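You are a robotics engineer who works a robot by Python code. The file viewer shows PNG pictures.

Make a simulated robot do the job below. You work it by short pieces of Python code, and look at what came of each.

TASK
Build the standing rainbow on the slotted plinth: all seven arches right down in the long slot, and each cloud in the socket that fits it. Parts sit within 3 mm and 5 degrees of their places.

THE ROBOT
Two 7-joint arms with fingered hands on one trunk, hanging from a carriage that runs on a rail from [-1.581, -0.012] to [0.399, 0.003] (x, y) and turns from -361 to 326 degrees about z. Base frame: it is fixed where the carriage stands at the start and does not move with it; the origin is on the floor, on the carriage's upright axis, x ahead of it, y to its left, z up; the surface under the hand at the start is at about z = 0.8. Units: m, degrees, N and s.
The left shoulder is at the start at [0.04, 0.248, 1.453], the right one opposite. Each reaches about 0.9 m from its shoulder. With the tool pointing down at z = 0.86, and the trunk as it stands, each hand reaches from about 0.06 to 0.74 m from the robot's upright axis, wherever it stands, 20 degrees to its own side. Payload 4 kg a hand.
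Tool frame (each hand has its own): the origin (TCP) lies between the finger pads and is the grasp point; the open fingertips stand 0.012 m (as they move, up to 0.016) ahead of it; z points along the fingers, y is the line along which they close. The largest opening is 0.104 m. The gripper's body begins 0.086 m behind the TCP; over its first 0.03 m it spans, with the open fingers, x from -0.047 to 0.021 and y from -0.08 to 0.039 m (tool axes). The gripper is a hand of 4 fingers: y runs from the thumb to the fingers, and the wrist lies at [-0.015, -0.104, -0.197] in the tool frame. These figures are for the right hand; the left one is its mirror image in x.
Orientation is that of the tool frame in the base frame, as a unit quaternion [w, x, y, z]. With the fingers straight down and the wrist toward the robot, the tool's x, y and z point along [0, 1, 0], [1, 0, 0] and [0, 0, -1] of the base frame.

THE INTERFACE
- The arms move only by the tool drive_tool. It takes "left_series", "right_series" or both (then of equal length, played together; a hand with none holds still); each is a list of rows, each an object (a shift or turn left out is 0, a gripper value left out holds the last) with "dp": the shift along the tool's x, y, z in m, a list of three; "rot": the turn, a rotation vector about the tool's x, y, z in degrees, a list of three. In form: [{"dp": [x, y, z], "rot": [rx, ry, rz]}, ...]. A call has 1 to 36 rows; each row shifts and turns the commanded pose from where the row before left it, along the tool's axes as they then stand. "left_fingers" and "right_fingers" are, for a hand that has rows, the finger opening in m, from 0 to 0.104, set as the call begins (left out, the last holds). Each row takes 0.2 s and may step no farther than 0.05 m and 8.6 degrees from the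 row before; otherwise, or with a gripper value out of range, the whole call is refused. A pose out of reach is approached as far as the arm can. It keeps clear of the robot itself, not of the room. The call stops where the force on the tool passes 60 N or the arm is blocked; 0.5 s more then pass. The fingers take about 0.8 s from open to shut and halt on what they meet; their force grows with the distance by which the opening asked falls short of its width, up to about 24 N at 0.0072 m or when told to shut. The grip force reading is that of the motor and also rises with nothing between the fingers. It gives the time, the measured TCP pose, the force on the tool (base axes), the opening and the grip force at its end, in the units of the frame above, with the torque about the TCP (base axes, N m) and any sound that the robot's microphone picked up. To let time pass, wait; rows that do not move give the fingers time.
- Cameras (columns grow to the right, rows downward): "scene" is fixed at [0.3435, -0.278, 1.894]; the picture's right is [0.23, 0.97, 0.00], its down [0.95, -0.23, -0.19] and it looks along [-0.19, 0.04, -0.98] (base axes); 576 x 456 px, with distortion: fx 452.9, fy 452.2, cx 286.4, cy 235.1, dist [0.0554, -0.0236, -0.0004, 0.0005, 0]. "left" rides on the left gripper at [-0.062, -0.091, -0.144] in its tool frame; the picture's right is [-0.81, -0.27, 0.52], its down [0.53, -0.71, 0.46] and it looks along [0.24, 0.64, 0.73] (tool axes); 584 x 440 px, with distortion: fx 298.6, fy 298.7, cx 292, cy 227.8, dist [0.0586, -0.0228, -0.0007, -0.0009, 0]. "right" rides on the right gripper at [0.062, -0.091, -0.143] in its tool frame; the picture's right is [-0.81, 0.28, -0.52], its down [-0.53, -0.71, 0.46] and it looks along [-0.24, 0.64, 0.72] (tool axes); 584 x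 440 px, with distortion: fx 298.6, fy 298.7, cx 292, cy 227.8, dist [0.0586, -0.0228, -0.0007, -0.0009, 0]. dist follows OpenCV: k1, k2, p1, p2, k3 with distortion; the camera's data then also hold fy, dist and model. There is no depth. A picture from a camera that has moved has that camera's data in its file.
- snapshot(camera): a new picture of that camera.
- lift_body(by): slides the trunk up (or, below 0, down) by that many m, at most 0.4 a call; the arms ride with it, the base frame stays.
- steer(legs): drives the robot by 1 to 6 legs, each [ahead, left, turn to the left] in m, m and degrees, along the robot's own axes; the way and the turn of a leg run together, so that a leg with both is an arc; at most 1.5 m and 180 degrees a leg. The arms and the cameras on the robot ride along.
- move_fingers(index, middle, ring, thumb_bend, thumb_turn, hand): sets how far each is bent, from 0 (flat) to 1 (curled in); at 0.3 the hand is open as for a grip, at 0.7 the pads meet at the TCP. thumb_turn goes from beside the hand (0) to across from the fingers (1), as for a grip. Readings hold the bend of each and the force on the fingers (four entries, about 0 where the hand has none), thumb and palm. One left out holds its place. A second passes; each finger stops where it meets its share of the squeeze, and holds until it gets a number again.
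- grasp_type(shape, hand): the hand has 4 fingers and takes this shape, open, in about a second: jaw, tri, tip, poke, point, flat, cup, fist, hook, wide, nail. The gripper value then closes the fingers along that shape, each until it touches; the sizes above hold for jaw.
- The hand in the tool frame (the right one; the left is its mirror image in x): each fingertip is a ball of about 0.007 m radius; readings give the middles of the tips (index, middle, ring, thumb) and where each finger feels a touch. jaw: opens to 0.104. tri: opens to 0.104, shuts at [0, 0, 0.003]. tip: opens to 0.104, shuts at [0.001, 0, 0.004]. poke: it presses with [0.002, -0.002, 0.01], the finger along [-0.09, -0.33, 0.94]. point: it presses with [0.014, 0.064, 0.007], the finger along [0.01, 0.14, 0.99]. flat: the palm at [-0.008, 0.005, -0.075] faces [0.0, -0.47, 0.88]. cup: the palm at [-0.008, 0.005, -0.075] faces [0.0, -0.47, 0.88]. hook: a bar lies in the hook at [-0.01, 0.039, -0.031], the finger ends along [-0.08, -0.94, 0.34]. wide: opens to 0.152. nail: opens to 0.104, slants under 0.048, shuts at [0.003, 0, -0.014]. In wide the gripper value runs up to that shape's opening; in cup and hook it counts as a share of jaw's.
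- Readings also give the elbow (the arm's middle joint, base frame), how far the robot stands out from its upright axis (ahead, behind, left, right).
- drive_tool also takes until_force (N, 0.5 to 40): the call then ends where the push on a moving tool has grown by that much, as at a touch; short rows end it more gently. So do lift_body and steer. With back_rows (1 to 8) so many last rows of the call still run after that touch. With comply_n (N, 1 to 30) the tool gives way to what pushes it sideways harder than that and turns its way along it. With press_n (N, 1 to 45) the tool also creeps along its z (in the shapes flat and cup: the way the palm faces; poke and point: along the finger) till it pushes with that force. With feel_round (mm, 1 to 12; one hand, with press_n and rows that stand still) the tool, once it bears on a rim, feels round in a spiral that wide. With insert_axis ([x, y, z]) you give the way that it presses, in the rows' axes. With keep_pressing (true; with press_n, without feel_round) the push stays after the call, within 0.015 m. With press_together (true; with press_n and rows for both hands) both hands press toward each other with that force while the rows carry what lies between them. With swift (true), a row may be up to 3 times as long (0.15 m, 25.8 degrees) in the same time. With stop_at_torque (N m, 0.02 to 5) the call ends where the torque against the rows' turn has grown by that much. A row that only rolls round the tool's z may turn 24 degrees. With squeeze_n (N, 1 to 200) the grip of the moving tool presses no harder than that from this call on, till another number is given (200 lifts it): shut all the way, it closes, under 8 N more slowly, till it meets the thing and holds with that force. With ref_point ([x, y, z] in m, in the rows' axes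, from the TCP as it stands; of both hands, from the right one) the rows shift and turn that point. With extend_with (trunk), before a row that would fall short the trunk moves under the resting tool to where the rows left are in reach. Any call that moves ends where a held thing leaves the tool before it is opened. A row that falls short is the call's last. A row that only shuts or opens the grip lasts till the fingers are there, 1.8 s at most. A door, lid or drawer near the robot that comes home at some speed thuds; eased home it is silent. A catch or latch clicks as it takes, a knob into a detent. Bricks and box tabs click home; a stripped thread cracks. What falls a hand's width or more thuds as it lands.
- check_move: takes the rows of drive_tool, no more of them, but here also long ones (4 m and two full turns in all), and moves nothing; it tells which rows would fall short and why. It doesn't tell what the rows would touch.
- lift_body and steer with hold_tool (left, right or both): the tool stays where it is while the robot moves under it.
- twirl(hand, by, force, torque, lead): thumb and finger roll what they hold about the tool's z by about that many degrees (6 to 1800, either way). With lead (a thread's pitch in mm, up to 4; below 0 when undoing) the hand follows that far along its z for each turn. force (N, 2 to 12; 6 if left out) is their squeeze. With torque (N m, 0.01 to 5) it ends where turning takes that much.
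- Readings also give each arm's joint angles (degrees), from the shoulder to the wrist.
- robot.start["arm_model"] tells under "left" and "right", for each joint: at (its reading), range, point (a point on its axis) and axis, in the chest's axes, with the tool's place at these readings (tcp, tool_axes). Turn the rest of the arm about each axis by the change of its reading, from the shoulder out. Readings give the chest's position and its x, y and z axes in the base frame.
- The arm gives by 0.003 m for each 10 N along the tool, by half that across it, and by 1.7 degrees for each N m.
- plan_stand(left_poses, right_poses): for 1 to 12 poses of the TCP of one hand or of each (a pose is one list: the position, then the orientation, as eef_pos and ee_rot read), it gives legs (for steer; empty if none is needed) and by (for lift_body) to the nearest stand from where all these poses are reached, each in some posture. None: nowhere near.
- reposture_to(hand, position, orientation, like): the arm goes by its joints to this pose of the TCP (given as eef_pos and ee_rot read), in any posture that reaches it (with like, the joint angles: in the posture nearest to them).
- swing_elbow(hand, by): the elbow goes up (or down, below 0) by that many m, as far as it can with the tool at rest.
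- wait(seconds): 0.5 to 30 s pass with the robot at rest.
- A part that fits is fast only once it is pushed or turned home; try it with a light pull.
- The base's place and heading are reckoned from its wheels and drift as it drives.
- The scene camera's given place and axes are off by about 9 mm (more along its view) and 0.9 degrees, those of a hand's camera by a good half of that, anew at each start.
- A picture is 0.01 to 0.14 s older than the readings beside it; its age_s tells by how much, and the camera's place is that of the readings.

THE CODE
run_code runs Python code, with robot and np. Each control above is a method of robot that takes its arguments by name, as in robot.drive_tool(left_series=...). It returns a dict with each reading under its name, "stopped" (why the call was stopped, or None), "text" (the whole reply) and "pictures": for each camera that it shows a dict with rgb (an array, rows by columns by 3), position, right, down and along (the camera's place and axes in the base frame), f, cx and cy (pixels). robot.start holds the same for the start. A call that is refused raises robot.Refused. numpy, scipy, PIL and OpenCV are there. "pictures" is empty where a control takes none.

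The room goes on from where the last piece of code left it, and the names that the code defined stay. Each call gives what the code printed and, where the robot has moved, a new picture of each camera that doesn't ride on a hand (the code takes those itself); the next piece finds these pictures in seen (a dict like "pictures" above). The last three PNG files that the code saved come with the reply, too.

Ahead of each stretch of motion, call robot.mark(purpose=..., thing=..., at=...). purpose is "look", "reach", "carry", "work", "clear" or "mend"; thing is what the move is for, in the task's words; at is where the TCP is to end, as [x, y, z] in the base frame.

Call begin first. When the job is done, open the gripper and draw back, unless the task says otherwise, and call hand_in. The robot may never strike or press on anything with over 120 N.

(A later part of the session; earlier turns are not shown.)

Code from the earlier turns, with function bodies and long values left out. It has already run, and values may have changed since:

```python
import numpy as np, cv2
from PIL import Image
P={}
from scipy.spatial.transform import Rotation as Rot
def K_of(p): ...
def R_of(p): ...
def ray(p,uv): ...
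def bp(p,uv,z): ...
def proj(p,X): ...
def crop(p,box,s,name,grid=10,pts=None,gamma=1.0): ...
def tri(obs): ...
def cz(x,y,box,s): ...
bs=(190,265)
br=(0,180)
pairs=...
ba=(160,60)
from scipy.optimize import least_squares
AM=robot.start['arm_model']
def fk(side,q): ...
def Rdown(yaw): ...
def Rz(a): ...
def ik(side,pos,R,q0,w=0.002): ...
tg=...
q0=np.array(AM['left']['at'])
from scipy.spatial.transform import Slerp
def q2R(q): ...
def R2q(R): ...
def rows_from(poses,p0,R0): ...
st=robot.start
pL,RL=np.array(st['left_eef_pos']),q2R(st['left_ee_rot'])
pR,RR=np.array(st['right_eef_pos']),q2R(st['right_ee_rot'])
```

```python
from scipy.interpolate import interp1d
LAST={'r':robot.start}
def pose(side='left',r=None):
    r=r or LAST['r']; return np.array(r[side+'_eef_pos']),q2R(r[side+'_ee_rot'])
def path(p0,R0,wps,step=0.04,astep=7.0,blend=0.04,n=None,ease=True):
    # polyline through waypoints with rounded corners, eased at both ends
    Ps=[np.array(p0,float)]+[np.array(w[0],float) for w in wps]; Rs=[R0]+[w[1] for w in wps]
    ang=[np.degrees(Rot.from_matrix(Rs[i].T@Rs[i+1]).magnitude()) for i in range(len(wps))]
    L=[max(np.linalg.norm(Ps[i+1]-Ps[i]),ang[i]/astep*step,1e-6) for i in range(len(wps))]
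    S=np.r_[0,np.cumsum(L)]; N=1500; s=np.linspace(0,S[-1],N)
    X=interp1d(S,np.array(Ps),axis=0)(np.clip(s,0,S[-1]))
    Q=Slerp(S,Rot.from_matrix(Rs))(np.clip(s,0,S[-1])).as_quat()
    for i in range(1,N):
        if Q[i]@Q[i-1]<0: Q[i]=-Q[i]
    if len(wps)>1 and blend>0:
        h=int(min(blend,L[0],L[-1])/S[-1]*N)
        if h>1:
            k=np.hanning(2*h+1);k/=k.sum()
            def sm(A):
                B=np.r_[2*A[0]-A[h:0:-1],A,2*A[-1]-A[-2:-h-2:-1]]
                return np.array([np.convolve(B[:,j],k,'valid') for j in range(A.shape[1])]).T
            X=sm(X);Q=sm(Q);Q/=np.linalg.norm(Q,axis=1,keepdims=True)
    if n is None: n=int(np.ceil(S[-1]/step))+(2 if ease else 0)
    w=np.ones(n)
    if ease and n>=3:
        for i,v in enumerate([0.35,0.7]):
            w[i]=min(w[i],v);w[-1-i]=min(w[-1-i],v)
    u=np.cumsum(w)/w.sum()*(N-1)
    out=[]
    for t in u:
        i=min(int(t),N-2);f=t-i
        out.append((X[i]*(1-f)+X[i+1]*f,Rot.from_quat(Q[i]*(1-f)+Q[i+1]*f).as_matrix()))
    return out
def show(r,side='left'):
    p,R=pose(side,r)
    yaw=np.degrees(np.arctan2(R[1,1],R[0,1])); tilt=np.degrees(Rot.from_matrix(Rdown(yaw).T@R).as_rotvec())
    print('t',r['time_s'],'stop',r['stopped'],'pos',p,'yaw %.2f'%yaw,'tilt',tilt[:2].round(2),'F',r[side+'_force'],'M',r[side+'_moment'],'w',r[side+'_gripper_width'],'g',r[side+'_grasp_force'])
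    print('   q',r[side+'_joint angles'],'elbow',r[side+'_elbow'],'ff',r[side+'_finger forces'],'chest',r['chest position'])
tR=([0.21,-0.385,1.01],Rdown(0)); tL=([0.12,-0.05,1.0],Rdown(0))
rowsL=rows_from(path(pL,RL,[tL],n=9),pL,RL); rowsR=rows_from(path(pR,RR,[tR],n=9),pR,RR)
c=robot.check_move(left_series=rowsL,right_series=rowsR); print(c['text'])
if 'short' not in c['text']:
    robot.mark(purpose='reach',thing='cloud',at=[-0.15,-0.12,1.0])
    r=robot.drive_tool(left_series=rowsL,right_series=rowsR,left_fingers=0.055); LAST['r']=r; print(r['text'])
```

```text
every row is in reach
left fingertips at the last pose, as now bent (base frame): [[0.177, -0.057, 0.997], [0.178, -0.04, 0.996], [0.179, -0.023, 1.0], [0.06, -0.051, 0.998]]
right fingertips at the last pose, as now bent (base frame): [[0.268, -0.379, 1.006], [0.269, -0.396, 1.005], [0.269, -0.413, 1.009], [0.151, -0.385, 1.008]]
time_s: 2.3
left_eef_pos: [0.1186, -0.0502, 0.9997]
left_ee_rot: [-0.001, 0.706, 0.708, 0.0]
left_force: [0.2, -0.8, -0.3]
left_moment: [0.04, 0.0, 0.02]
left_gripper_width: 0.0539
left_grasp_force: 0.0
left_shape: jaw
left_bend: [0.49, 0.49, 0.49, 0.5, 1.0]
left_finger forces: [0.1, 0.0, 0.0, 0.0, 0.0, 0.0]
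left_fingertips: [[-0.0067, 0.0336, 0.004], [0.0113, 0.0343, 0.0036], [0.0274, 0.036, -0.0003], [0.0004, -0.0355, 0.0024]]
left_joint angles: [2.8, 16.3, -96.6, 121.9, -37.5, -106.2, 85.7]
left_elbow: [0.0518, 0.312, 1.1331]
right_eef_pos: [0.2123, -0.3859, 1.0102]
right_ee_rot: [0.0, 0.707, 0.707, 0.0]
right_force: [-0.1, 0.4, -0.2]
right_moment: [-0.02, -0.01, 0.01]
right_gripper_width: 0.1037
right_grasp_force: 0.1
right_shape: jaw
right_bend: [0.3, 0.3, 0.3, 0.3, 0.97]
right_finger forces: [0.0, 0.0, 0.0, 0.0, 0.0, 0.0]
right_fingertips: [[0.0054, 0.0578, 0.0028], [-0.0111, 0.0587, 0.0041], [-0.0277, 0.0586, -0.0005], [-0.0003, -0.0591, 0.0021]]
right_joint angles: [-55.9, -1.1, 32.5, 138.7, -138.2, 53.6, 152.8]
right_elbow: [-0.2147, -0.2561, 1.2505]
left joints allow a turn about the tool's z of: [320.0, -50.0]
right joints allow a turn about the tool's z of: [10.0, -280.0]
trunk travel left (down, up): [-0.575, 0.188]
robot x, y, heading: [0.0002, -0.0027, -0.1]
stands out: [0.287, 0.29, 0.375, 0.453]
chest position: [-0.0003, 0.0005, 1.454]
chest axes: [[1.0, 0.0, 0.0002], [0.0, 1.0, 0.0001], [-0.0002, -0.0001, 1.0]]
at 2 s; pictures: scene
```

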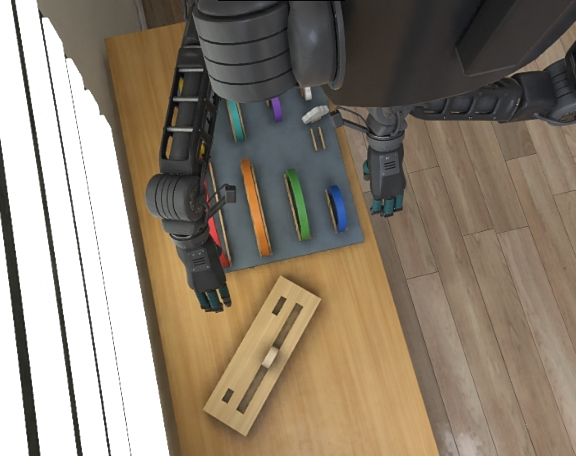

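```python
import pickle
V={}
def snap(name,cams=('left',),n=4,save=True,s=2):
    for c in cams:
        acc=[];
        for i in range(n):
            r=robot.snapshot(camera=c); acc.append(r['pictures'][c]['rgb'].astype(np.float32))
        p=dict(r['pictures'][c]); p['f32']=np.mean(acc,0); p['rgb']=p['f32'].round().astype(np.uint8); p['cam']=c
        rr=r if 'left_eef_pos' in r else LAST['r']
        p['rd']={k:v for k,v in rr.items() if k not in('pictures','text')}
        V[name+'_'+c]=p
        if save:
            im=Image.fromarray(p['rgb']); im.resize((im.width*s,im.height*s),Image.BICUBIC).save(f'{name}_{c}.png')
    return p
for c in P:
    P[c]['cam']=c; P[c]['f32']=P[c]['rgb'].astype(np.float32); P[c]['rd']={k:v for k,v in robot.start.items() if k not in('pictures','text')}; V['v0_'+c]=P[c]
snap('v1',('scene',),save=False); snap('v1',('left','right'))
print(robot.snapshot(camera='left').keys())
r=robot.steer(legs=[[-0.10,0,0],[0,0,-90]]); LAST['r']=r; print(r['text'])
```

```text
dict_keys(['stopped', 'text', 'taken', 'pictures'])
time_s: 7.2
left_eef_pos: [-0.1495, -0.1162, 0.9996]
left_ee_rot: [0.0, 1.0, -0.012, 0.001]
left_force: [0.1, 1.0, 0.0]
left_moment: [0.01, -0.01, 0.02]
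left_gripper_width: 0.0539
left_grasp_force: 0.0
left_shape: jaw
left_bend: [0.49, 0.49, 0.49, 0.5, 1.0]
left_finger forces: [0.0, 0.0, 0.0, 0.1, 0.0, 0.0]
left_fingertips: [[-0.0067, 0.0336, 0.004], [0.0113, 0.0343, 0.0036], [0.0274, 0.036, -0.0003], [0.0004, -0.0355, 0.0024]]
left_joint angles: [2.9, 16.3, -96.6, 121.9, -37.4, -106.2, 85.8]
left_elbow: [0.2118, -0.0621, 1.134]
right_eef_pos: [-0.4858, -0.2016, 1.011]
right_ee_rot: [0.0, 1.0, -0.011, 0.001]
right_force: [0.2, -0.2, 0.1]
right_moment: [-0.01, -0.01, 0.02]
right_gripper_width: 0.1036
right_grasp_force: 0.0
right_shape: jaw
right_bend: [0.3, 0.3, 0.3, 0.3, 0.97]
right_finger forces: [0.0, 0.1, 0.1, 0.0, 0.1, 0.0]
right_fingertips: [[0.0054, 0.0578, 0.0028], [-0.0111, 0.0587, 0.0041], [-0.0277, 0.0586, -0.0005], [-0.0003, -0.0591, 0.0021]]
right_joint angles: [-55.9, -1.1, 32.5, 138.7, -138.2, 53.6, 152.7]
right_elbow: [-0.3508, 0.219, 1.2515]
trunk travel left (down, up): [-0.576, 0.187]
robot x, y, heading: [-0.0968, 0.0024, -91.2]
stands out: [0.287, 0.29, 0.375, 0.453]
chest position: [-0.0982, -0.0013, 1.4537]
chest axes: [[-0.0232, -0.9997, -0.0001], [0.9997, -0.0232, 0.0], [0.0, -0.0001, 1.0]]
at 7 s; pictures: scene, v1_left.png, v1_right.png
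```

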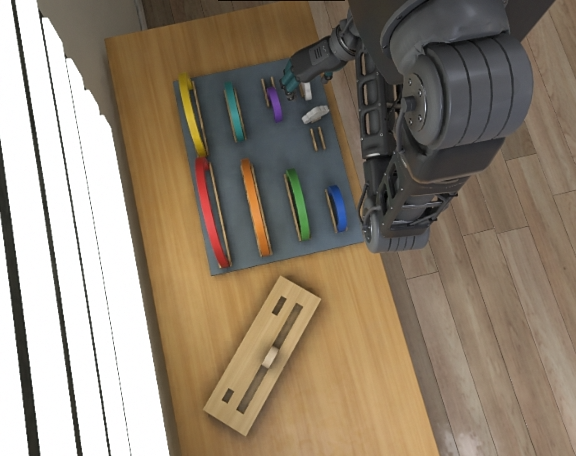

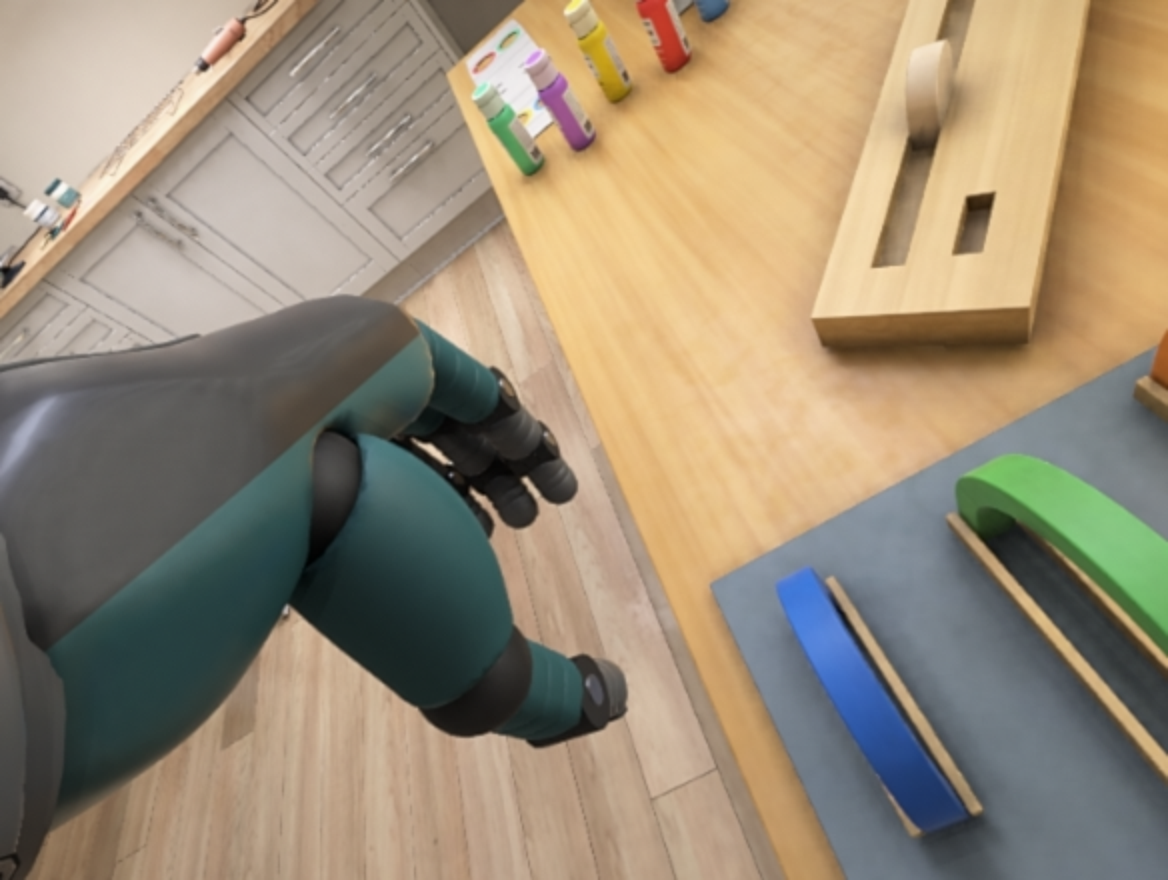

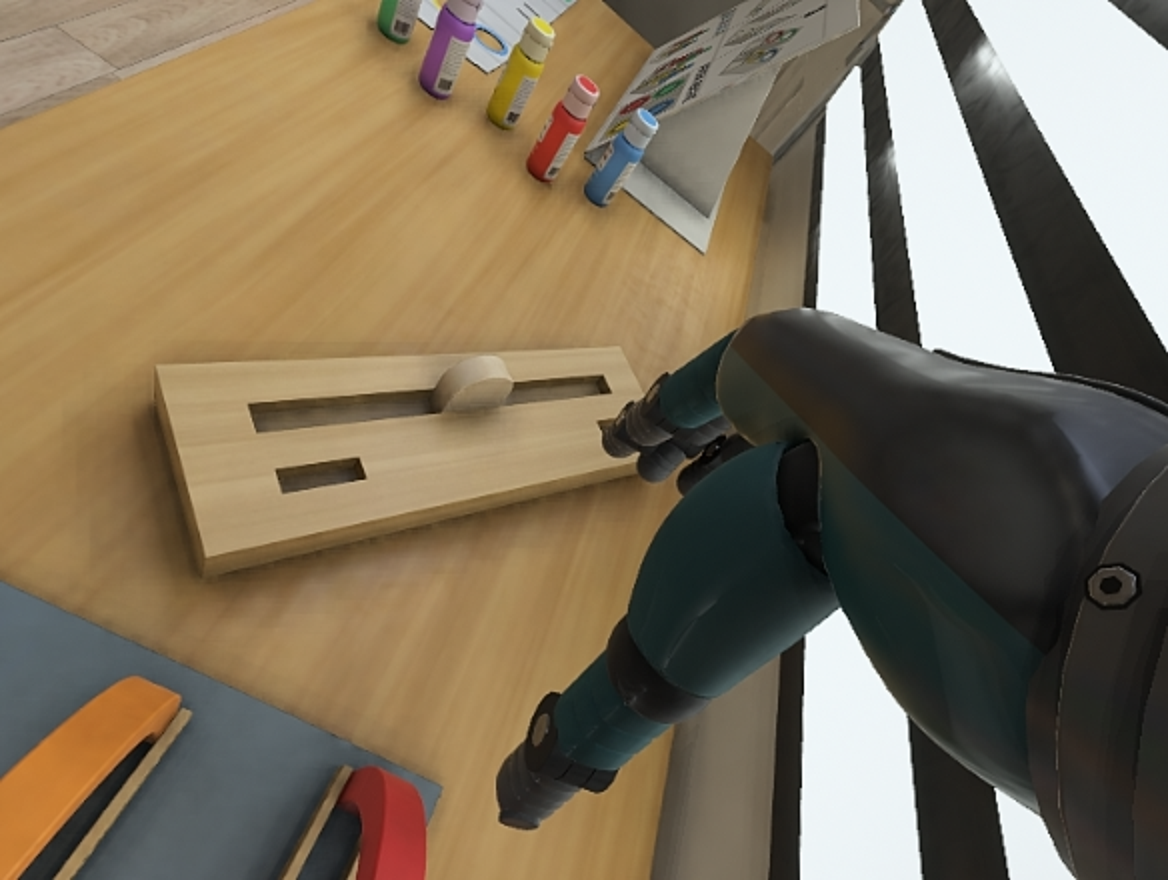

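```python
snap('v2',('scene',),save=False); snap('v2',('left','right'))
crop(V['v2_scene'],(165,50,345,180),6,'a.png')
for k in V: print(k,V[k]['position'],V[k]['along'])
```

```text
v0_scene [ 0.3435 -0.278   1.894 ] [-0.1882  0.0444 -0.9811]
v0_left [ 0.293  -0.1269  1.1823] [ 0.644   0.2445 -0.7249]
v0_right [ 0.215  -0.3826  1.2   ] [ 0.645  -0.2426 -0.7247]
v1_scene [ 0.3435 -0.278   1.894 ] [-0.1882  0.0444 -0.9811]
v1_left [ 0.0275 -0.1106  1.1438] [ 0.6444  0.2453 -0.7242]
v1_right [ 0.1197 -0.3239  1.1531] [ 0.6461 -0.2442 -0.7231]
v2_scene [ 0.3435 -0.278   1.894 ] [-0.1882  0.0444 -0.9811]
v2_left [-0.2114 -0.0246  1.1446] [ 0.2295 -0.6498 -0.7246]
v2_right [-0.4243 -0.1141  1.1526] [-0.2591 -0.6401 -0.7232]
at 7 s; pictures: v2_left.png, v2_right.png, a.png
```

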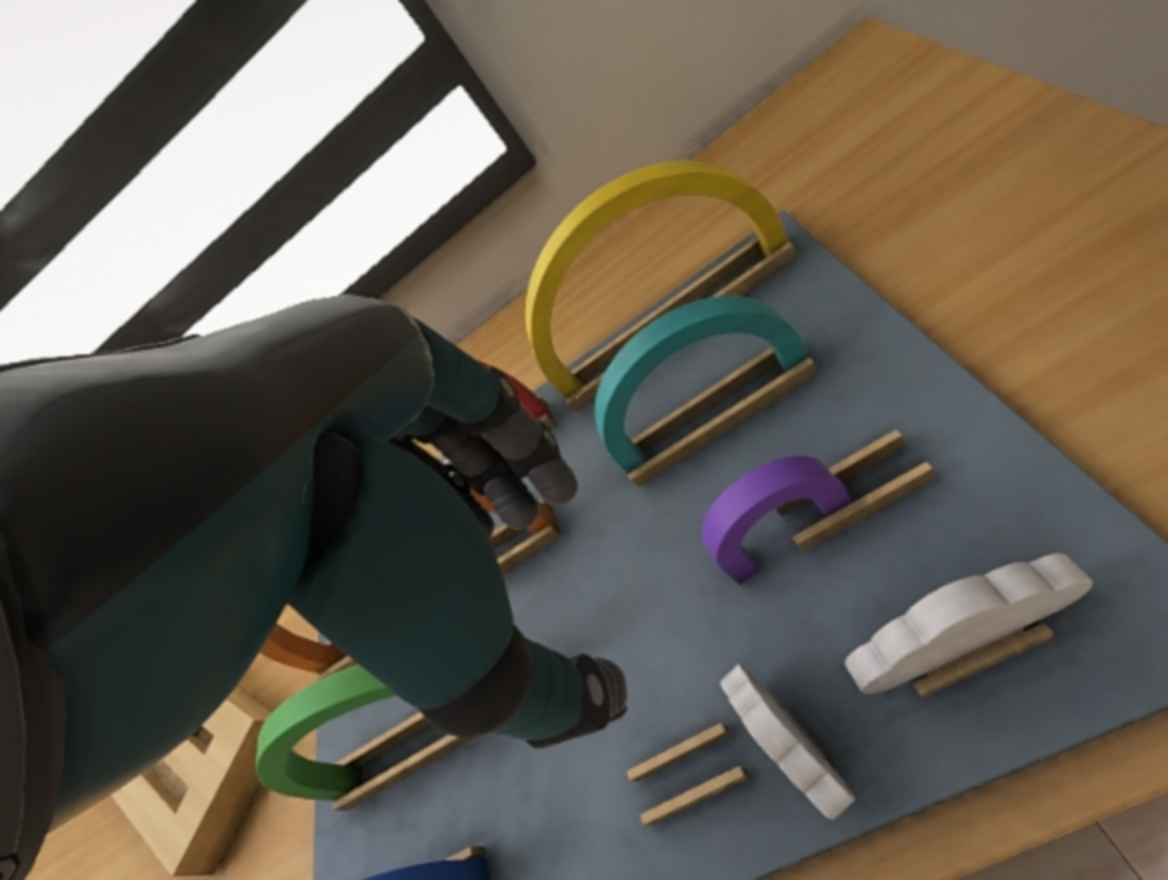

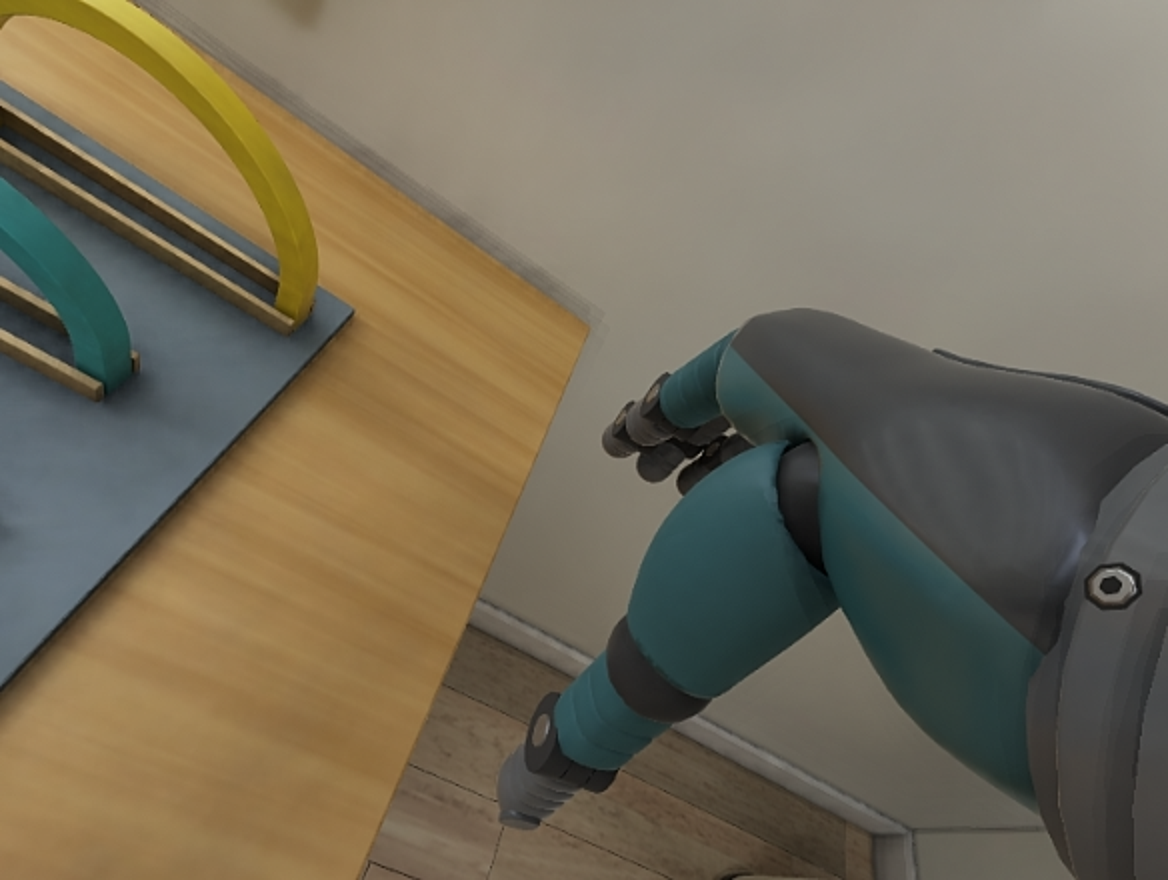

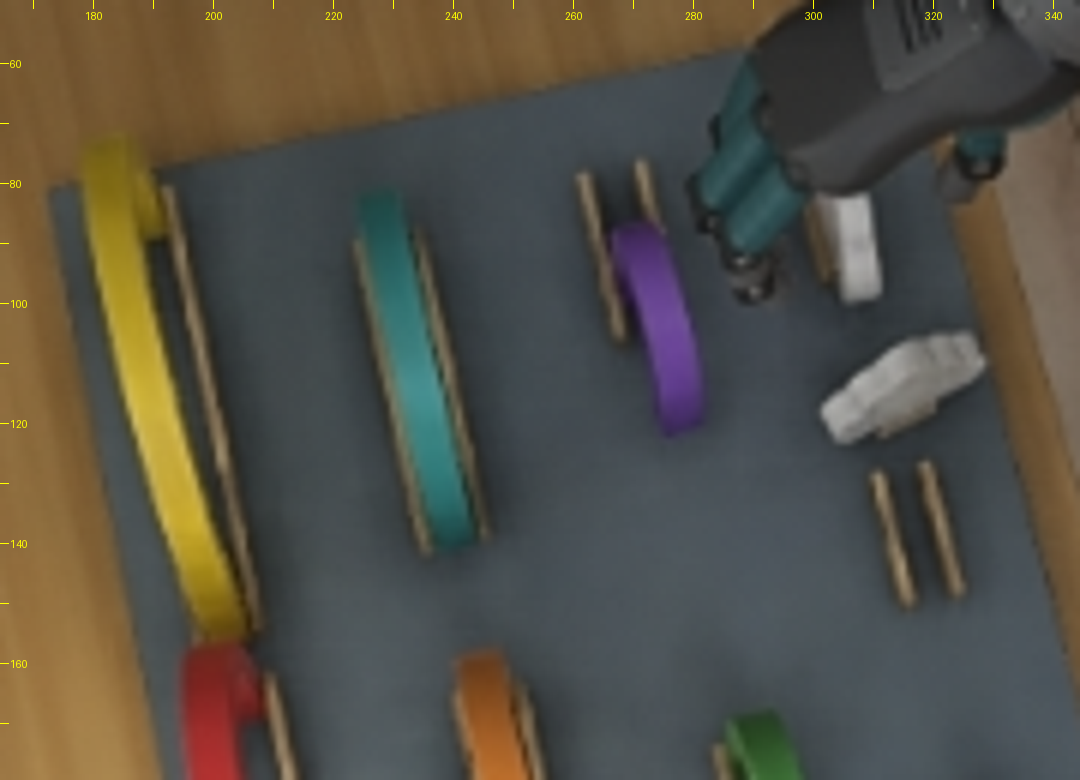

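```python
import scipy.ndimage as ndi, time
# ---------- parameters
X={}; PR={}   # values, priors (mean, sigma)
def par(n,v,s): X[n]=float(v); PR[n]=(float(v),s)
for c,(sp,sa) in dict(scene=(0.009,0.9),left=(0.004,0.5),right=(0.004,0.5)).items():
    for i in range(3): par(f'{c}_t{i}',0,sp); par(f'{c}_r{i}',0,sa)
par('odo_x',0,.004);par('odo_y',0,.003);par('odo_a',0,.6)
def addview(k):
    if V[k]['cam']!='scene' and f'{k}_t0' not in X:
        for i in range(3): par(f'{k}_t{i}',0,.0008); par(f'{k}_r{i}',0,.1)
for k in V: addview(k)
def cam(k,x=None):
    x=x or X; p=V[k]; c=p['cam']
    if '_R' not in p: p['_R']=R_of(p)
    R=p['_R']; o=np.array(p['position'])
    o=o+R@np.array([x[f'{c}_t{i}'] for i in range(3)])
    R=R@Rot.from_rotvec(np.radians([x[f'{c}_r{i}'] for i in range(3)])).as_matrix()
    if c!='scene':
        dR=Rot.from_rotvec(np.radians([x[f'{k}_r{i}'] for i in range(3)])).as_matrix()
        o=o+np.array([x[f'{k}_t{i}'] for i in range(3)]); R=dR@R
        if k[:3] in('v0_','v1_'):
            Z=Rz(x['odo_a']); o=Z@o+[x['odo_x'],x['odo_y'],0]; R=Z@R
    return dict(position=o,right=R[:,0],down=R[:,1],along=R[:,2],R=R,f=p['f'],fy=p['fy'],cx=p['cx'],cy=p['cy'],dist=p['dist'],rgb=p['rgb'])
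def pj(c,Xw):
    Xc=(np.asarray(Xw).reshape(-1,3)-c['position'])@c['R']
    z=np.maximum(Xc[:,2],1e-3); x=np.clip(Xc[:,0]/z,-1.6,1.6); y=np.clip(Xc[:,1]/z,-1.6,1.6)
    k1,k2,p1,p2,k3=c['dist']; r2=x*x+y*y; f=1+k1*r2+k2*r2*r2
    return np.c_[c['f']*(x*f+2*p1*x*y+p2*(r2+2*x*x))+c['cx'],c['fy']*(y*f+p1*(r2+2*y*y)+2*p2*x*y)+c['cy']]
# plinth frame: u along slot, v toward sockets
for n,v,s in [('px',.394,.05),('py',-.31,.05),('pa',-43,5),('pz',.812,.03),('tz',.795,.03),('u0',-.175,.02),('u1',.175,.02),('v0',-.04,.02),('v1',.07,.02),('sl',.141,.02),('sw',.009,.005),
  ('Lu0',-.135,.02),('Lu1',-.088,.02),('Lv0',.025,.01),('Lv1',.04,.01),('Su0',.1,.02),('Su1',.13,.02),('Sv0',.025,.01),('Sv1',.04,.01),
  ('mx0',-.33,.05),('mx1',.19,.05),('my0',-.425,.05),('my1',-.05,.05),('ma',0,3),('mz',.798,.03),('tx0',-.49,.05),('ty0',-.575,.05),('ty1',-.015,.05),('ta',0,3)]: par(n,v,s)
def PL(uvz,x=None):
    x=x or X; a=np.radians(x['pa']); U=np.array([np.cos(a),np.sin(a),0]); W=np.array([np.sin(a),-np.cos(a),0])
    q=np.asarray(uvz,float).reshape(-1,3)
    return np.array([x['px'],x['py'],x['pz']])+q[:,:1]*U+q[:,1:2]*W+q[:,2:]*np.array([0,0,1.])
def toPL(P_,x=None):
    x=x or X; a=np.radians(x['pa']); M=np.array([[np.cos(a),np.sin(a),0],[np.sin(a),-np.cos(a),0],[0,0,1]])
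    return (np.asarray(P_)-np.array([x['px'],x['py'],x['pz']]))@M.T
def named(x):
    d={}
    L=dict(A=('u0','v0'),B=('u0','v1'),C=('u1','v0'),D=('u1','v1'),L1=('Lu1','Lv0'),L2=('Lu1','Lv1'),L3=('Lu0','Lv1'),L4=('Lu0','Lv0'),S1=('Su1','Sv0'),S2=('Su1','Sv1'),S3=('Su0','Sv1'),S4=('Su0','Sv0'))
    for k,(a,b) in L.items(): d[k]=PL([x[a],x[b],0],x)[0]
    for k,(a,b) in dict(sA=(-1,-1),sB=(-1,1),sC=(1,-1),sD=(1,1)).items(): d[k]=PL([a*x['sl'],b*x['sw'],0],x)[0]
    for k in 'ABCD': d[k+'b']=np.r_[d[k][:2],x['tz']]
    Z=Rz(x['ma'])
    for k,(a,b) in dict(m1=('mx1','my0'),m2=('mx1','my1'),m3=('mx0','my0'),m4=('mx0','my1')).items(): d[k]=Z@np.array([x[a],x[b],x['mz']])
    Z=Rz(x['ta']); d['t1']=Z@np.array([x['tx0'],x['ty0'],x['tz']]); d['t2']=Z@np.array([x['tx0'],x['ty1'],x['tz']])
    d['t3']=Z@np.array([.9,x['ty0'],x['tz']]); d['t4']=Z@np.array([.9,x['ty1'],x['tz']])
    return d
h2=lambda a,b:(a/2-.5,b/2-.5)
OB={'v2_scene':dict(A=cz(789,204,bs,6),B=cz(543,62,bs,6),C=cz(334,1029,bs,6),D=cz(77,870,bs,6),sC=cz(323,895,bs,6),sD=cz(278,867,bs,6),sA=cz(680,253,bs,6),sB=cz(639,226,bs,6),
   S1=cz(224,832,bs,6),S2=cz(191,812,bs,6),S3=cz(232,739,bs,6),S4=cz(265,759,bs,6),L1=cz(524,306,bs,6),L2=cz(491,286,bs,6),L3=cz(549,185,bs,6),L4=cz(581,204,bs,6),
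   m1=cz(256,1079,ba,5),m2=cz(1021,908,ba,5),m3=cz(48,188,(165,50),6),t1=h2(210,77)),
 'v0_right':dict(C=cz(1009,96,br,4),D=cz(1111,334,br,4),sC=cz(958,165,br,4),sD=cz(973,208,br,4),S1=cz(994,261,br,4),S2=cz(1006,296,br,4),S3=cz(940,312,br,4),S4=cz(925,276,br,4),L1=cz(266,422,br,4),L2=cz(276,474,br,4),L3=cz(26,536,br,4),L4=cz(19,474,br,4)),
 'v1_left':dict(A=h2(812,318),B=h2(1031,306),Ab=h2(822,346),Bb=h2(1027,341),sA=h2(871,267),sB=h2(906,265),L4=h2(952,255),L3=h2(983,252),L2=h2(996,192),L1=h2(966,195),m2=h2(711,585)),
 'v1_right':dict(A=h2(155,365),B=h2(205,556),C=h2(618,346),sA=h2(248,404),sB=h2(256,432),sC=h2(605,375),sD=h2(611,393),L4=h2(276,468),L3=h2(281,494),L1=h2(361,457),L2=h2(366,478),m1=h2(441,786)),
 'v2_left':dict(m3=h2(783,211),t1=h2(870,18),B=h2(176,874)),
 'v2_right':dict(m3=h2(353,312),t1=h2(589,325)),
 'v0_left':dict(A=h2(1145,783))}
del OB['v2_left']['B']
def solve(resf,free,loss='soft_l1',fs=1.0,verbose=True,max_nfev=30):
    sig=np.array([PR[n][1] for n in free]); mu=np.array([PR[n][0] for n in free]); v0=np.array([X[n] for n in free])
    def f(z):
        x=dict(X); x.update(zip(free,mu+z*sig)); e=resf(x)
        if loss=='soft_l1': e=np.sign(e)*np.sqrt(2*fs*fs*(np.sqrt(1+(e/fs)**2)-1))
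        elif loss=='cauchy': e=np.sign(e)*fs*np.sqrt(np.log1p((e/fs)**2))
        return np.r_[e,z]
    r=least_squares(f,(v0-mu)/sig,diff_step=None,max_nfev=max_nfev,x_scale='jac')
    X.update(zip(free,mu+r.x*sig)); C=np.linalg.inv(r.jac.T@r.jac); SD.update(zip(free,np.sqrt(np.diag(C))*sig))
    return r
SD={}
def res_pts(x):
    d=named(x);o=[]
    for k,ob in OB.items():
        c=cam(k,x); o.append((pj(c,np.array([d[n] for n in ob]))-np.array(list(ob.values()))).ravel()/0.5)
    o.append([(x['mz']-x['tz']-.003)/.002])
    return np.concatenate(o)
r=solve(res_pts,list(X),fs=2)
def pr(names):
    print('; '.join(f'{n}={X[n]:.4f}±{SD.get(n,0):.4f}' for n in names))
pr([n for n in X if n[0]!='v' or len(n)<3])
d=named(X)
for k,ob in OB.items(): print(k,{n:(pj(cam(k),d[n])[0]-ob[n]).round(1).tolist() for n in ob})
```

```text
scene_t0=-0.0035±0.0070; scene_r0=0.4607±0.3107; scene_t1=0.0024±0.0067; scene_r1=-0.0196±0.3600; scene_t2=0.0065±0.0050; scene_r2=0.1123±0.3582; left_t0=0.0060±0.0028; left_r0=0.1407±0.2423; left_t1=-0.0009±0.0027; left_r1=0.1910±0.3164; left_t2=0.0005±0.0027; left_r2=-0.6181±0.2413; right_t0=-0.0017±0.0029; right_r0=0.4391±0.2801; right_t1=-0.0033±0.0028; right_r1=-0.2370±0.2583; right_t2=-0.0046±0.0026; right_r2=-0.1239±0.2555; odo_x=0.0000±0.0033; odo_y=-0.0005±0.0027; odo_a=-0.2844±0.3357; px=0.3953±0.0035; py=-0.3323±0.0047; pa=-43.2407±0.3561; pz=0.8308±0.0034; tz=0.8009±0.0035; u0=-0.1698±0.0010; u1=0.1694±0.0011; v0=-0.0368±0.0004; v1=0.0724±0.0005; sl=0.1336±0.0008; sw=0.0092±0.0002; Lu0=-0.1302±0.0008; Lu1=-0.0851±0.0006; Lv0=0.0324±0.0004; Lv1=0.0470±0.0004; Su0=0.1037±0.0008; Su1=0.1325±0.0009; Sv0=0.0325±0.0006; Sv1=0.0470±0.0006; mx0=-0.3361±0.0030; mx1=0.1845±0.0029; my0=-0.4279±0.0034; my1=-0.0501±0.0030; ma=-0.4809±0.3665; mz=0.8044±0.0035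; tx0=-0.5006±0.0238; ty0=-0.5775±0.0208; ty1=-0.0150±0.0500; ta=-0.3060±2.3445
v2_scene {'A': [-0.0, 0.1], 'B': [0.1, 0.3], 'C': [0.1, -0.1], 'D': [0.2, -0.3], 'sC': [-0.4, 0.0], 'sD': [-0.1, 0.2], 'sA': [0.0, -0.4], 'sB': [-0.1, 0.1], 'S1': [0.1, -0.0], 'S2': [0.0, -0.1], 'S3': [0.0, 0.0], 'S4': [0.1, 0.1], 'L1': [-0.1, 0.2], 'L2': [-0.1, 0.3], 'L3': [0.0, 0.0], 'L4': [0.1, -0.0], 'm1': [0.2, -0.1], 'm2': [-0.1, -0.4], 'm3': [-0.3, 0.3], 't1': [0.2, -0.3]}
v0_right {'C': [-0.1, -0.2], 'D': [0.1, 0.2], 'sC': [-0.3, 0.0], 'sD': [0.2, -0.3], 'S1': [-0.2, 0.1], 'S2': [0.3, -0.1], 'S3': [-0.2, 0.0], 'S4': [0.1, 0.1], 'L1': [-0.2, -0.2], 'L2': [0.2, 0.1], 'L3': [0.4, -0.2], 'L4': [-0.2, 0.3]}
v1_left {'A': [-0.3, -0.3], 'B': [-0.7, 0.3], 'Ab': [0.0, -0.2], 'Bb': [0.7, 0.3], 'sA': [0.4, 0.2], 'sB': [-0.3, -0.4], 'L4': [0.1, 0.1], 'L3': [-0.1, 0.1], 'L2': [0.2, -0.4], 'L1': [0.2, 0.4], 'm2': [-0.1, -0.2]}
v1_right {'A': [-0.1, 0.0], 'B': [0.1, 0.1], 'C': [0.8, 0.1], 'sA': [-0.2, -0.1], 'sB': [0.2, 0.3], 'sC': [-1.1, -0.2], 'sD': [0.4, 0.1], 'L4': [-0.6, 0.5], 'L3': [0.6, -0.5], 'L1': [-0.9, -0.3], 'L2': [0.4, 0.1], 'm1': [0.1, 0.0]}
v2_left {'m3': [0.6, 0.3], 't1': [-0.8, -0.2]}
v2_right {'m3': [0.0, -0.2], 't1': [0.1, 0.5]}
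v0_left {'A': [0.1, -0.1]}
at 7 s; pictures: none, as the robot has not moved
```

```python
COL=['purple','blue','teal','green','yellow','orange','red']
init=dict(purple=(-.205,-.182),blue=(.097,-.097),teal=(-.205,-.287),green=(.066,-.187),yellow=(-.205,-.39),orange=(.05,-.288),red=(.04,-.392))
for i,n in enumerate(COL):
    par(n+'_x',init[n][0],.02);par(n+'_y',init[n][1],.02);par(n+'_a',0,4);par(n+'_tilt',0,1.5)
    par(n+'_Ro',.04+i*.0155,.01);par(n+'_Ri',.026+i*.0155,.01)
par('th',.016,.003);par('leg',.005,.01);par('hubR',.024,.005);par('hubz',0,.01);par('hubw',.009,.003);par('sd',.014,.01)
def arch_T(n,x):   # frame: origin at ring centre, X along chord, Y across, Z up
    R=Rz(x[n+'_a'])@Rot.from_euler('x',x[n+'_tilt'],degrees=True).as_matrix()
    return np.array([x[n+'_x'],x[n+'_y'],x['mz']])+R@[0,0,x['leg']],R
def arch_local(n,x,N=40,legs=True):
    t=np.linspace(0.02,np.pi-0.02,N); out=[]
    for rr,sg in((x[n+'_Ro'],1),(x[n+'_Ri'],-1)):
        for s in(-1,1):
            p=np.c_[rr*np.cos(t),np.full(N,s*x['th']/2),rr*np.sin(t)]
            T=np.c_[-np.sin(t),0*t,np.cos(t)]; n1=np.tile([0,s,0.],(N,1)); n2=sg*np.c_[np.cos(t),0*t,np.sin(t)]
            out.append((p,T,n1,n2))
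    return [np.concatenate(z) for z in zip(*out)]
def arch_edges(n,x,T=None,N=40):
    o,R=T or arch_T(n,x); p,t,n1,n2=arch_local(n,x,N)
    return p@R.T+o,t@R.T,n1@R.T,n2@R.T
def overlay(k,curves,box=None,s=3,name='o.png',pts=None,gamma=1.0):
    from PIL import ImageDraw
    c=cam(k); H,W=c['rgb'].shape[:2]; box=box or (0,0,W,H); x0,y0,x1,y1=box
    a=c['rgb'][y0:y1,x0:x1]
    if gamma!=1: a=(255*(a/255.)**gamma).astype(np.uint8)
    im=Image.fromarray(a).resize(((x1-x0)*s,(y1-y0)*s),Image.BICUBIC); d=ImageDraw.Draw(im)
    for cv_ in curves:
        q=(pj(c,cv_)-[x0-.5,y0-.5])*s
        for u,v in q: d.ellipse([u-1,v-1,u+1,v+1],fill=(255,0,255))
    if pts is not None:
        for u,v in (np.array(pts)-[x0-.5,y0-.5])*s: d.ellipse([u-1,v-1,u+1,v+1],fill=(0,255,255))
    im.save(name)
overlay('v2_left',[arch_edges(n,X)[0] for n in COL],(100,60,584,440),2,'a.png')
overlay('v2_scene',[arch_edges(n,X)[0] for n in COL],(160,60,380,290),4,'b.png')
overlay('v1_left',[arch_edges(n,X)[0] for n in COL],(340,0,584,440),2,'c.png')
```

```text
at 7 s; pictures: a.png, b.png, c.png
```

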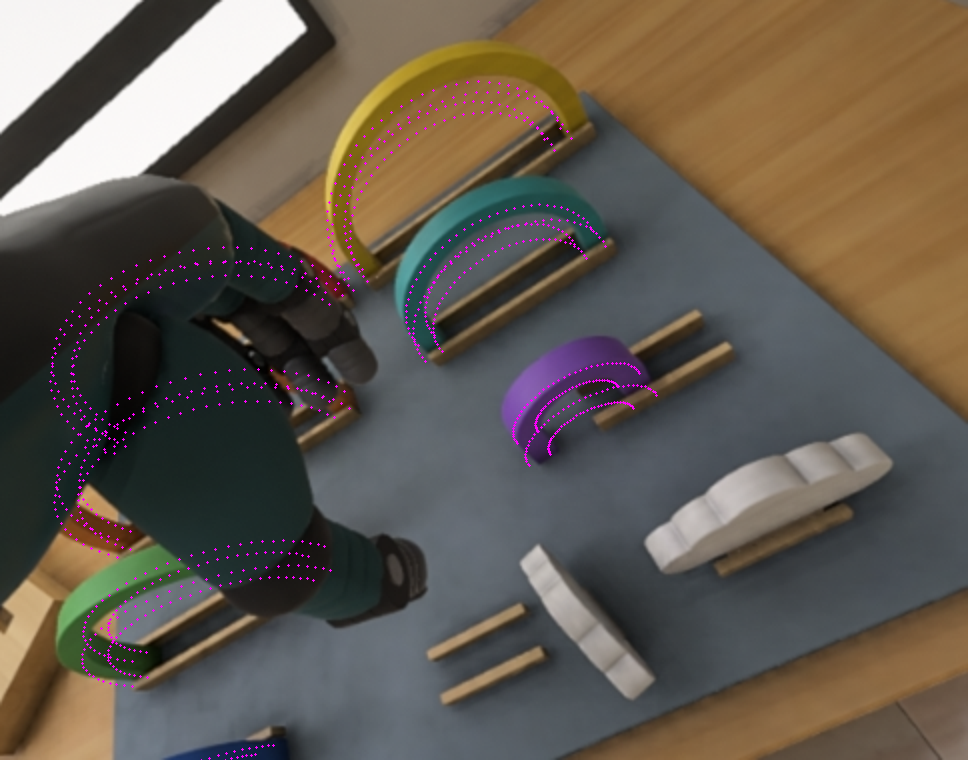

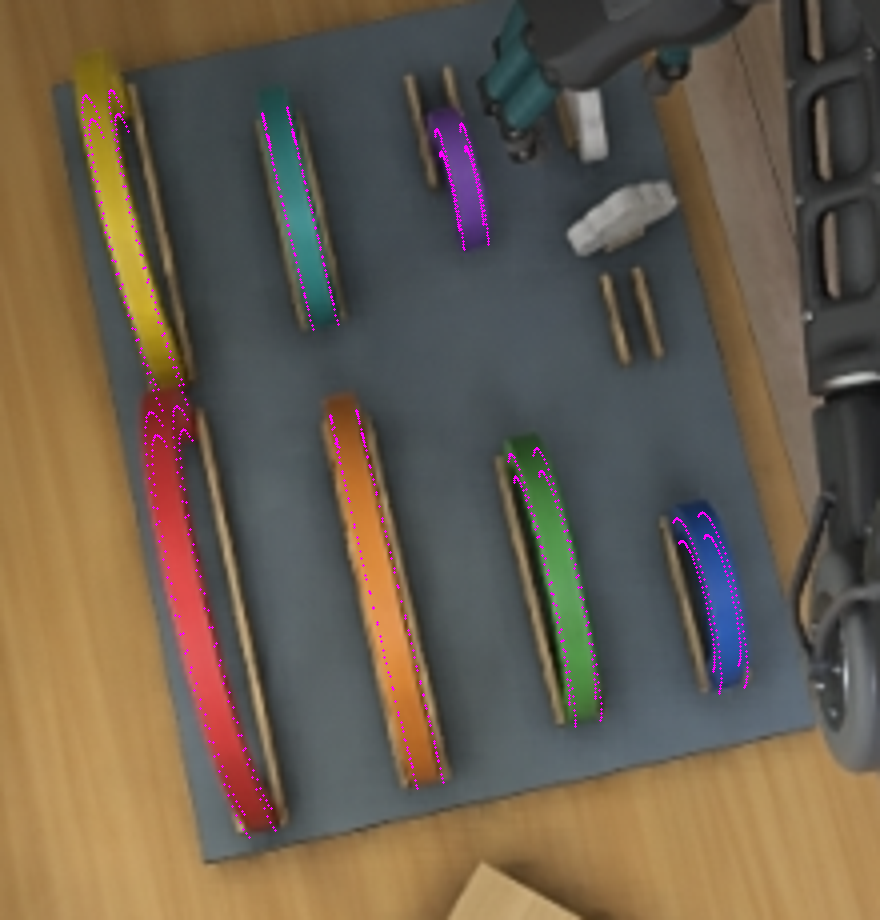

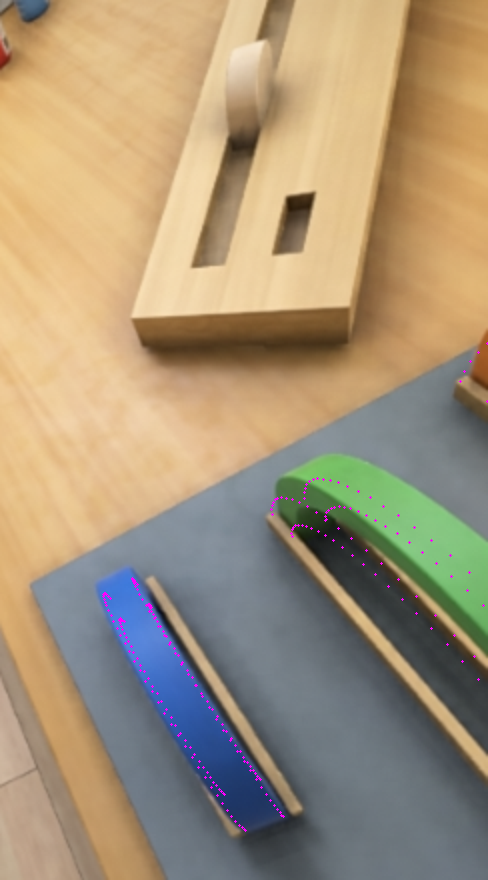

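```python
HUE=dict(purple=(262,300),blue=(208,238),teal=(165,192),green=(90,135),yellow=(42,60),orange=(15,33),red=(-18,10))
SMIN=dict(purple=.3,blue=.45,teal=.4,green=.3,yellow=.68,orange=.68,red=.5)
def iscol(rgb,n):
    a=np.clip(np.asarray(rgb,np.float32).reshape(-1,1,3)/255,0,1); h=cv2.cvtColor(a,cv2.COLOR_RGB2HSV).reshape(-1,3)
    H=h[:,0].copy(); 
    if n=='red': H[H>180]-=360
    return ((H>=HUE[n][0])&(H<=HUE[n][1])&(h[:,1]>SMIN[n])&(h[:,2]>.1)).reshape(np.shape(rgb)[:-1])
def handmask(k):
    p=V[k]
    if '_hm' in p: return p['_hm']
    m=np.zeros(p['rgb'].shape[:2],np.uint8)
    if p['cam']!='scene':
        w=p['rd'][p['cam']+'_gripper_width']
        if p['cam']=='right': poly=[(584,440),(530,440),(420,320),(350,365),(310,400),(262,422),(242,410),(246,375),(306,310),(325,245),(295,232),(300,200),(365,158),(405,148),(584,198)]
        elif w>.08: poly=[(0,178),(175,142),(215,155),(285,205),(282,232),(245,250),(275,315),(335,385),(330,422),(265,398),(145,310),(20,440),(0,440)]
        else: poly=[(0,178),(175,142),(215,155),(278,208),(295,245),(258,275),(270,312),(316,328),(318,360),(265,380),(215,366),(145,310),(20,440),(0,440)]
        cv2.fillPoly(m,[np.array(poly,np.int32)],1)
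    p['_hm']=m; return m
def samp(img,uv):
    sh=uv.shape[:-1]; u=uv.reshape(-1,2)
    return np.stack([ndi.map_coordinates(img[...,c],[u[:,1],u[:,0]],order=1,mode='nearest') for c in range(3)],-1).reshape(*sh,3)
def find_edges(k,Pw,Tw,w,outw=None,col=None,gmin=4.,c=None,tl=1.5):
    c=c or cam(k); img=V[k]['f32']; H,W=img.shape[:2]
    uv=pj(c,Pw); t=pj(c,Pw+1e-4*Tw)-uv; tn=np.linalg.norm(t,axis=1,keepdims=True); t=t/(tn+1e-12); n=np.c_[-t[:,1],t[:,0]]
    if outw is not None:
        sg=np.sign(((pj(c,Pw+1e-4*outw)-uv)*n).sum(1)); n=n*np.where(sg==0,1,sg)[:,None]
    depth=(Pw-c['position'])@c['R'][:,2]
    ok=(uv[:,0]>3)&(uv[:,0]<W-4)&(uv[:,1]>3)&(uv[:,1]<H-4)&(depth>.03)
    ok&=handmask(k)[np.clip(uv[:,1].round().astype(int),0,H-1),np.clip(uv[:,0].round().astype(int),0,W-1)]==0
    ds=.25; s=np.arange(-w-3,w+3+1e-6,ds)
    prof=np.mean([samp(img,uv[:,None]+n[:,None]*s[None,:,None]+t[:,None]*o) for o in np.linspace(-tl,tl,5)],0)
    g=np.linalg.norm(ndi.gaussian_filter1d(prof,2.5,axis=1,order=1),axis=2)/ds
    sc=g*np.exp(-.5*(s/(w*1.0))**2)[None]; sc[:,np.abs(s)>w]=0
    pk=np.zeros_like(g,bool); pk[:,1:-1]=(g[:,1:-1]>=g[:,:-2])&(g[:,1:-1]>g[:,2:]); sc*=pk
    if col is not None:
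        ic=iscol(prof,col); sc*=np.roll(ic,7,1)&~np.roll(ic,-9,1)
    j=np.clip(sc.argmax(1),1,len(s)-2); i=np.arange(len(j))
    ok&=(sc[i,j]>0)&(g[i,j]>gmin)
    a,b,c_=g[i,j-1],g[i,j],g[i,j+1]; off=s[j]+ds*.5*(a-c_)/np.minimum(a-2*b+c_,-1e-9)
    return ok,uv+n*off[:,None],n
def occluded(Pw,o,skip=None,x=None,arches=None):
    # ray march against arches / hub
    x=x or X; occ=np.zeros(len(Pw),bool)
    for n,T in arches.items():
        oo,R=T; a=(Pw-oo)@R; b=(o-oo)@R
        for yy in(-x['th']/2+1e-4,0,x['th']/2-1e-4):
            t=(yy-a[:,1])/(b[1]-a[:,1]+1e-12); q=a+t[:,None]*(b-a); rr=np.where(q[:,2]>0,np.hypot(q[:,0],q[:,2]),np.abs(q[:,0]))
            m=-.0005 if n==skip else .002
            occ|=(t>.004)&(t<1)&(rr<x[n+'_Ro']+m)&(rr>x[n+'_Ri']-m)&(q[:,2]>-x['leg']-m)
    return occ
def arch_meas(k,n,w,Tf=None,others=None,N=40):
    c=cam(k); T=Tf(X) if Tf else arch_T(n,X); p,t,n1,n2=arch_edges(n,X,T,N)
    d=c['position']-p; d/=np.linalg.norm(d,axis=1,keepdims=True); f1=(d*n1).sum(1); f2=(d*n2).sum(1)
    sil=(f1*f2<0)
    ok,m,nn=find_edges(k,p,t,w,outw=n1+n2,col=n,c=c)
    ok&=sil&~occluded(p,c['position'],n,arches=dict(others or {},**{n:T}))
    idx=np.where(ok)[0]
    return dict(k=k,f=(lambda x,n=n,idx=idx,Tf=Tf,N=N:arch_edges(n,x,Tf(x) if Tf else None,N)[0][idx]),m=m[idx],n=nn[idx],tag=n,sig=.6)
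def res_edges(M):
    def f(x):
        cs={};o=[]
        for e in M:
            if len(e['m'])==0: continue
            if e['k'] not in cs: cs[e['k']]=cam(e['k'],x)
            o.append(((pj(cs[e['k']],e['f'](x))-e['m'])*e['n']).sum(1)/e['sig'])
        return np.concatenate(o)
    return f
def report(M):
    for e in M:
        if len(e['m']): r_=res_edges([e])(X)*e['sig']; print('  ',e['k'],e['tag'],len(r_),'mean %.2f med|.| %.2f'%(r_.mean(),np.median(np.abs(r_))))
X['leg']=.02;PR['leg']=(.02,.01); X['yellow_x']=-.217;X['teal_x']=-.21
AV={'v2_scene':COL,'v2_left':['purple','teal','yellow','green'],'v2_right':['teal','yellow'],'v1_left':['blue','green'],'v1_right':['orange','red']}
afree=[n+s for n in COL for s in('_x','_y','_a','_tilt','_Ro','_Ri')]+['th','leg']
def res_prog(x):
    Ro=np.array([x[n+'_Ro'] for n in COL]);Ri=np.array([x[n+'_Ri'] for n in COL])
    return np.r_[np.diff(Ro,2)/.0002,np.diff(Ro-Ri)/.0001]
t0=time.time()
for w in(7,4,2.5):
    oth={n:arch_T(n,X) for n in COL}
    MA=[arch_meas(k,n,w,others=oth) for k in AV for n in AV[k]]
    re=res_edges(MA); solve(lambda x:np.r_[re(x),res_prog(x)*3],afree,loss='cauchy',fs=w/2,max_nfev=8)
print(time.time()-t0); pr(afree); report(MA)
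overlay('v2_left',[arch_edges(n,X)[0] for n in COL],(100,60,584,440),2,'a.png',pts=np.concatenate([e['m'] for e in MA if e['k']=='v2_left']))
```

```text
14.863388538360596
purple_x=-0.2070±0.0002; purple_y=-0.1835±0.0007; purple_a=3.7090±0.3810; purple_tilt=1.5254±0.7060; purple_Ro=0.0389±0.0002; purple_Ri=0.0244±0.0002; blue_x=0.0949±0.0003; blue_y=-0.0992±0.0003; blue_a=-0.4970±0.1369; blue_tilt=-0.4139±0.2587; blue_Ro=0.0544±0.0002; blue_Ri=0.0399±0.0002; teal_x=-0.2092±0.0002; teal_y=-0.2891±0.0004; teal_a=0.5847±0.1872; teal_tilt=-0.7268±0.3358; teal_Ro=0.0698±0.0002; teal_Ri=0.0553±0.0002; green_x=0.0646±0.0002; green_y=-0.1905±0.0005; green_a=-0.2979±0.1592; green_tilt=-1.1619±0.2922; green_Ro=0.0853±0.0002; green_Ri=0.0709±0.0002; yellow_x=-0.2198±0.0002; yellow_y=-0.3899±0.0005; yellow_a=0.4826±0.1511; yellow_tilt=-0.6050±0.3089; yellow_Ro=0.1009±0.0002; yellow_Ri=0.0864±0.0002; orange_x=0.0498±0.0007; orange_y=-0.2908±0.0005; orange_a=-0.4731±0.1296; orange_tilt=-0.4528±0.2775; orange_Ro=0.1164±0.0002; orange_Ri=0.1020±0.0002; red_x=0.0374±0.0003; red_y=-0.3887±0.0006; red_a=-0.6037±0.1265; red_tilt=0.7250±0.2564; red_Ro=0.1320±0.0003; red_Ri=0.1175±0.0003; th=0.0172±0.0001; leg=0.0287±0.0002
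   v2_scene purple 78 mean -0.05 med|.| 0.30
   v2_scene blue 76 mean 0.08 med|.| 0.46
   v2_scene teal 65 mean 0.05 med|.| 0.36
   v2_scene green 76 mean -0.03 med|.| 0.47
   v2_scene yellow 62 mean -0.11 med|.| 0.44
   v2_scene orange 47 mean 0.03 med|.| 0.30
   v2_scene red 70 mean 0.23 med|.| 0.29
   v2_left purple 78 mean -0.07 med|.| 0.15
   v2_left teal 65 mean 0.04 med|.| 0.17
   v2_left yellow 66 mean 0.13 med|.| 0.37
   v2_left green 33 mean 0.17 med|.| 0.71
   v2_right teal 27 mean -0.22 med|.| 0.61
   v2_right yellow 47 mean 0.37 med|.| 0.45
   v1_left blue 74 mean -0.09 med|.| 0.16
   v1_left green 26 mean -0.27 med|.| 0.18
   v1_right orange 15 mean -0.13 med|.| 0.18
   v1_right red 14 mean -0.10 med|.| 0.20
at 7 s; pictures: a.png
```

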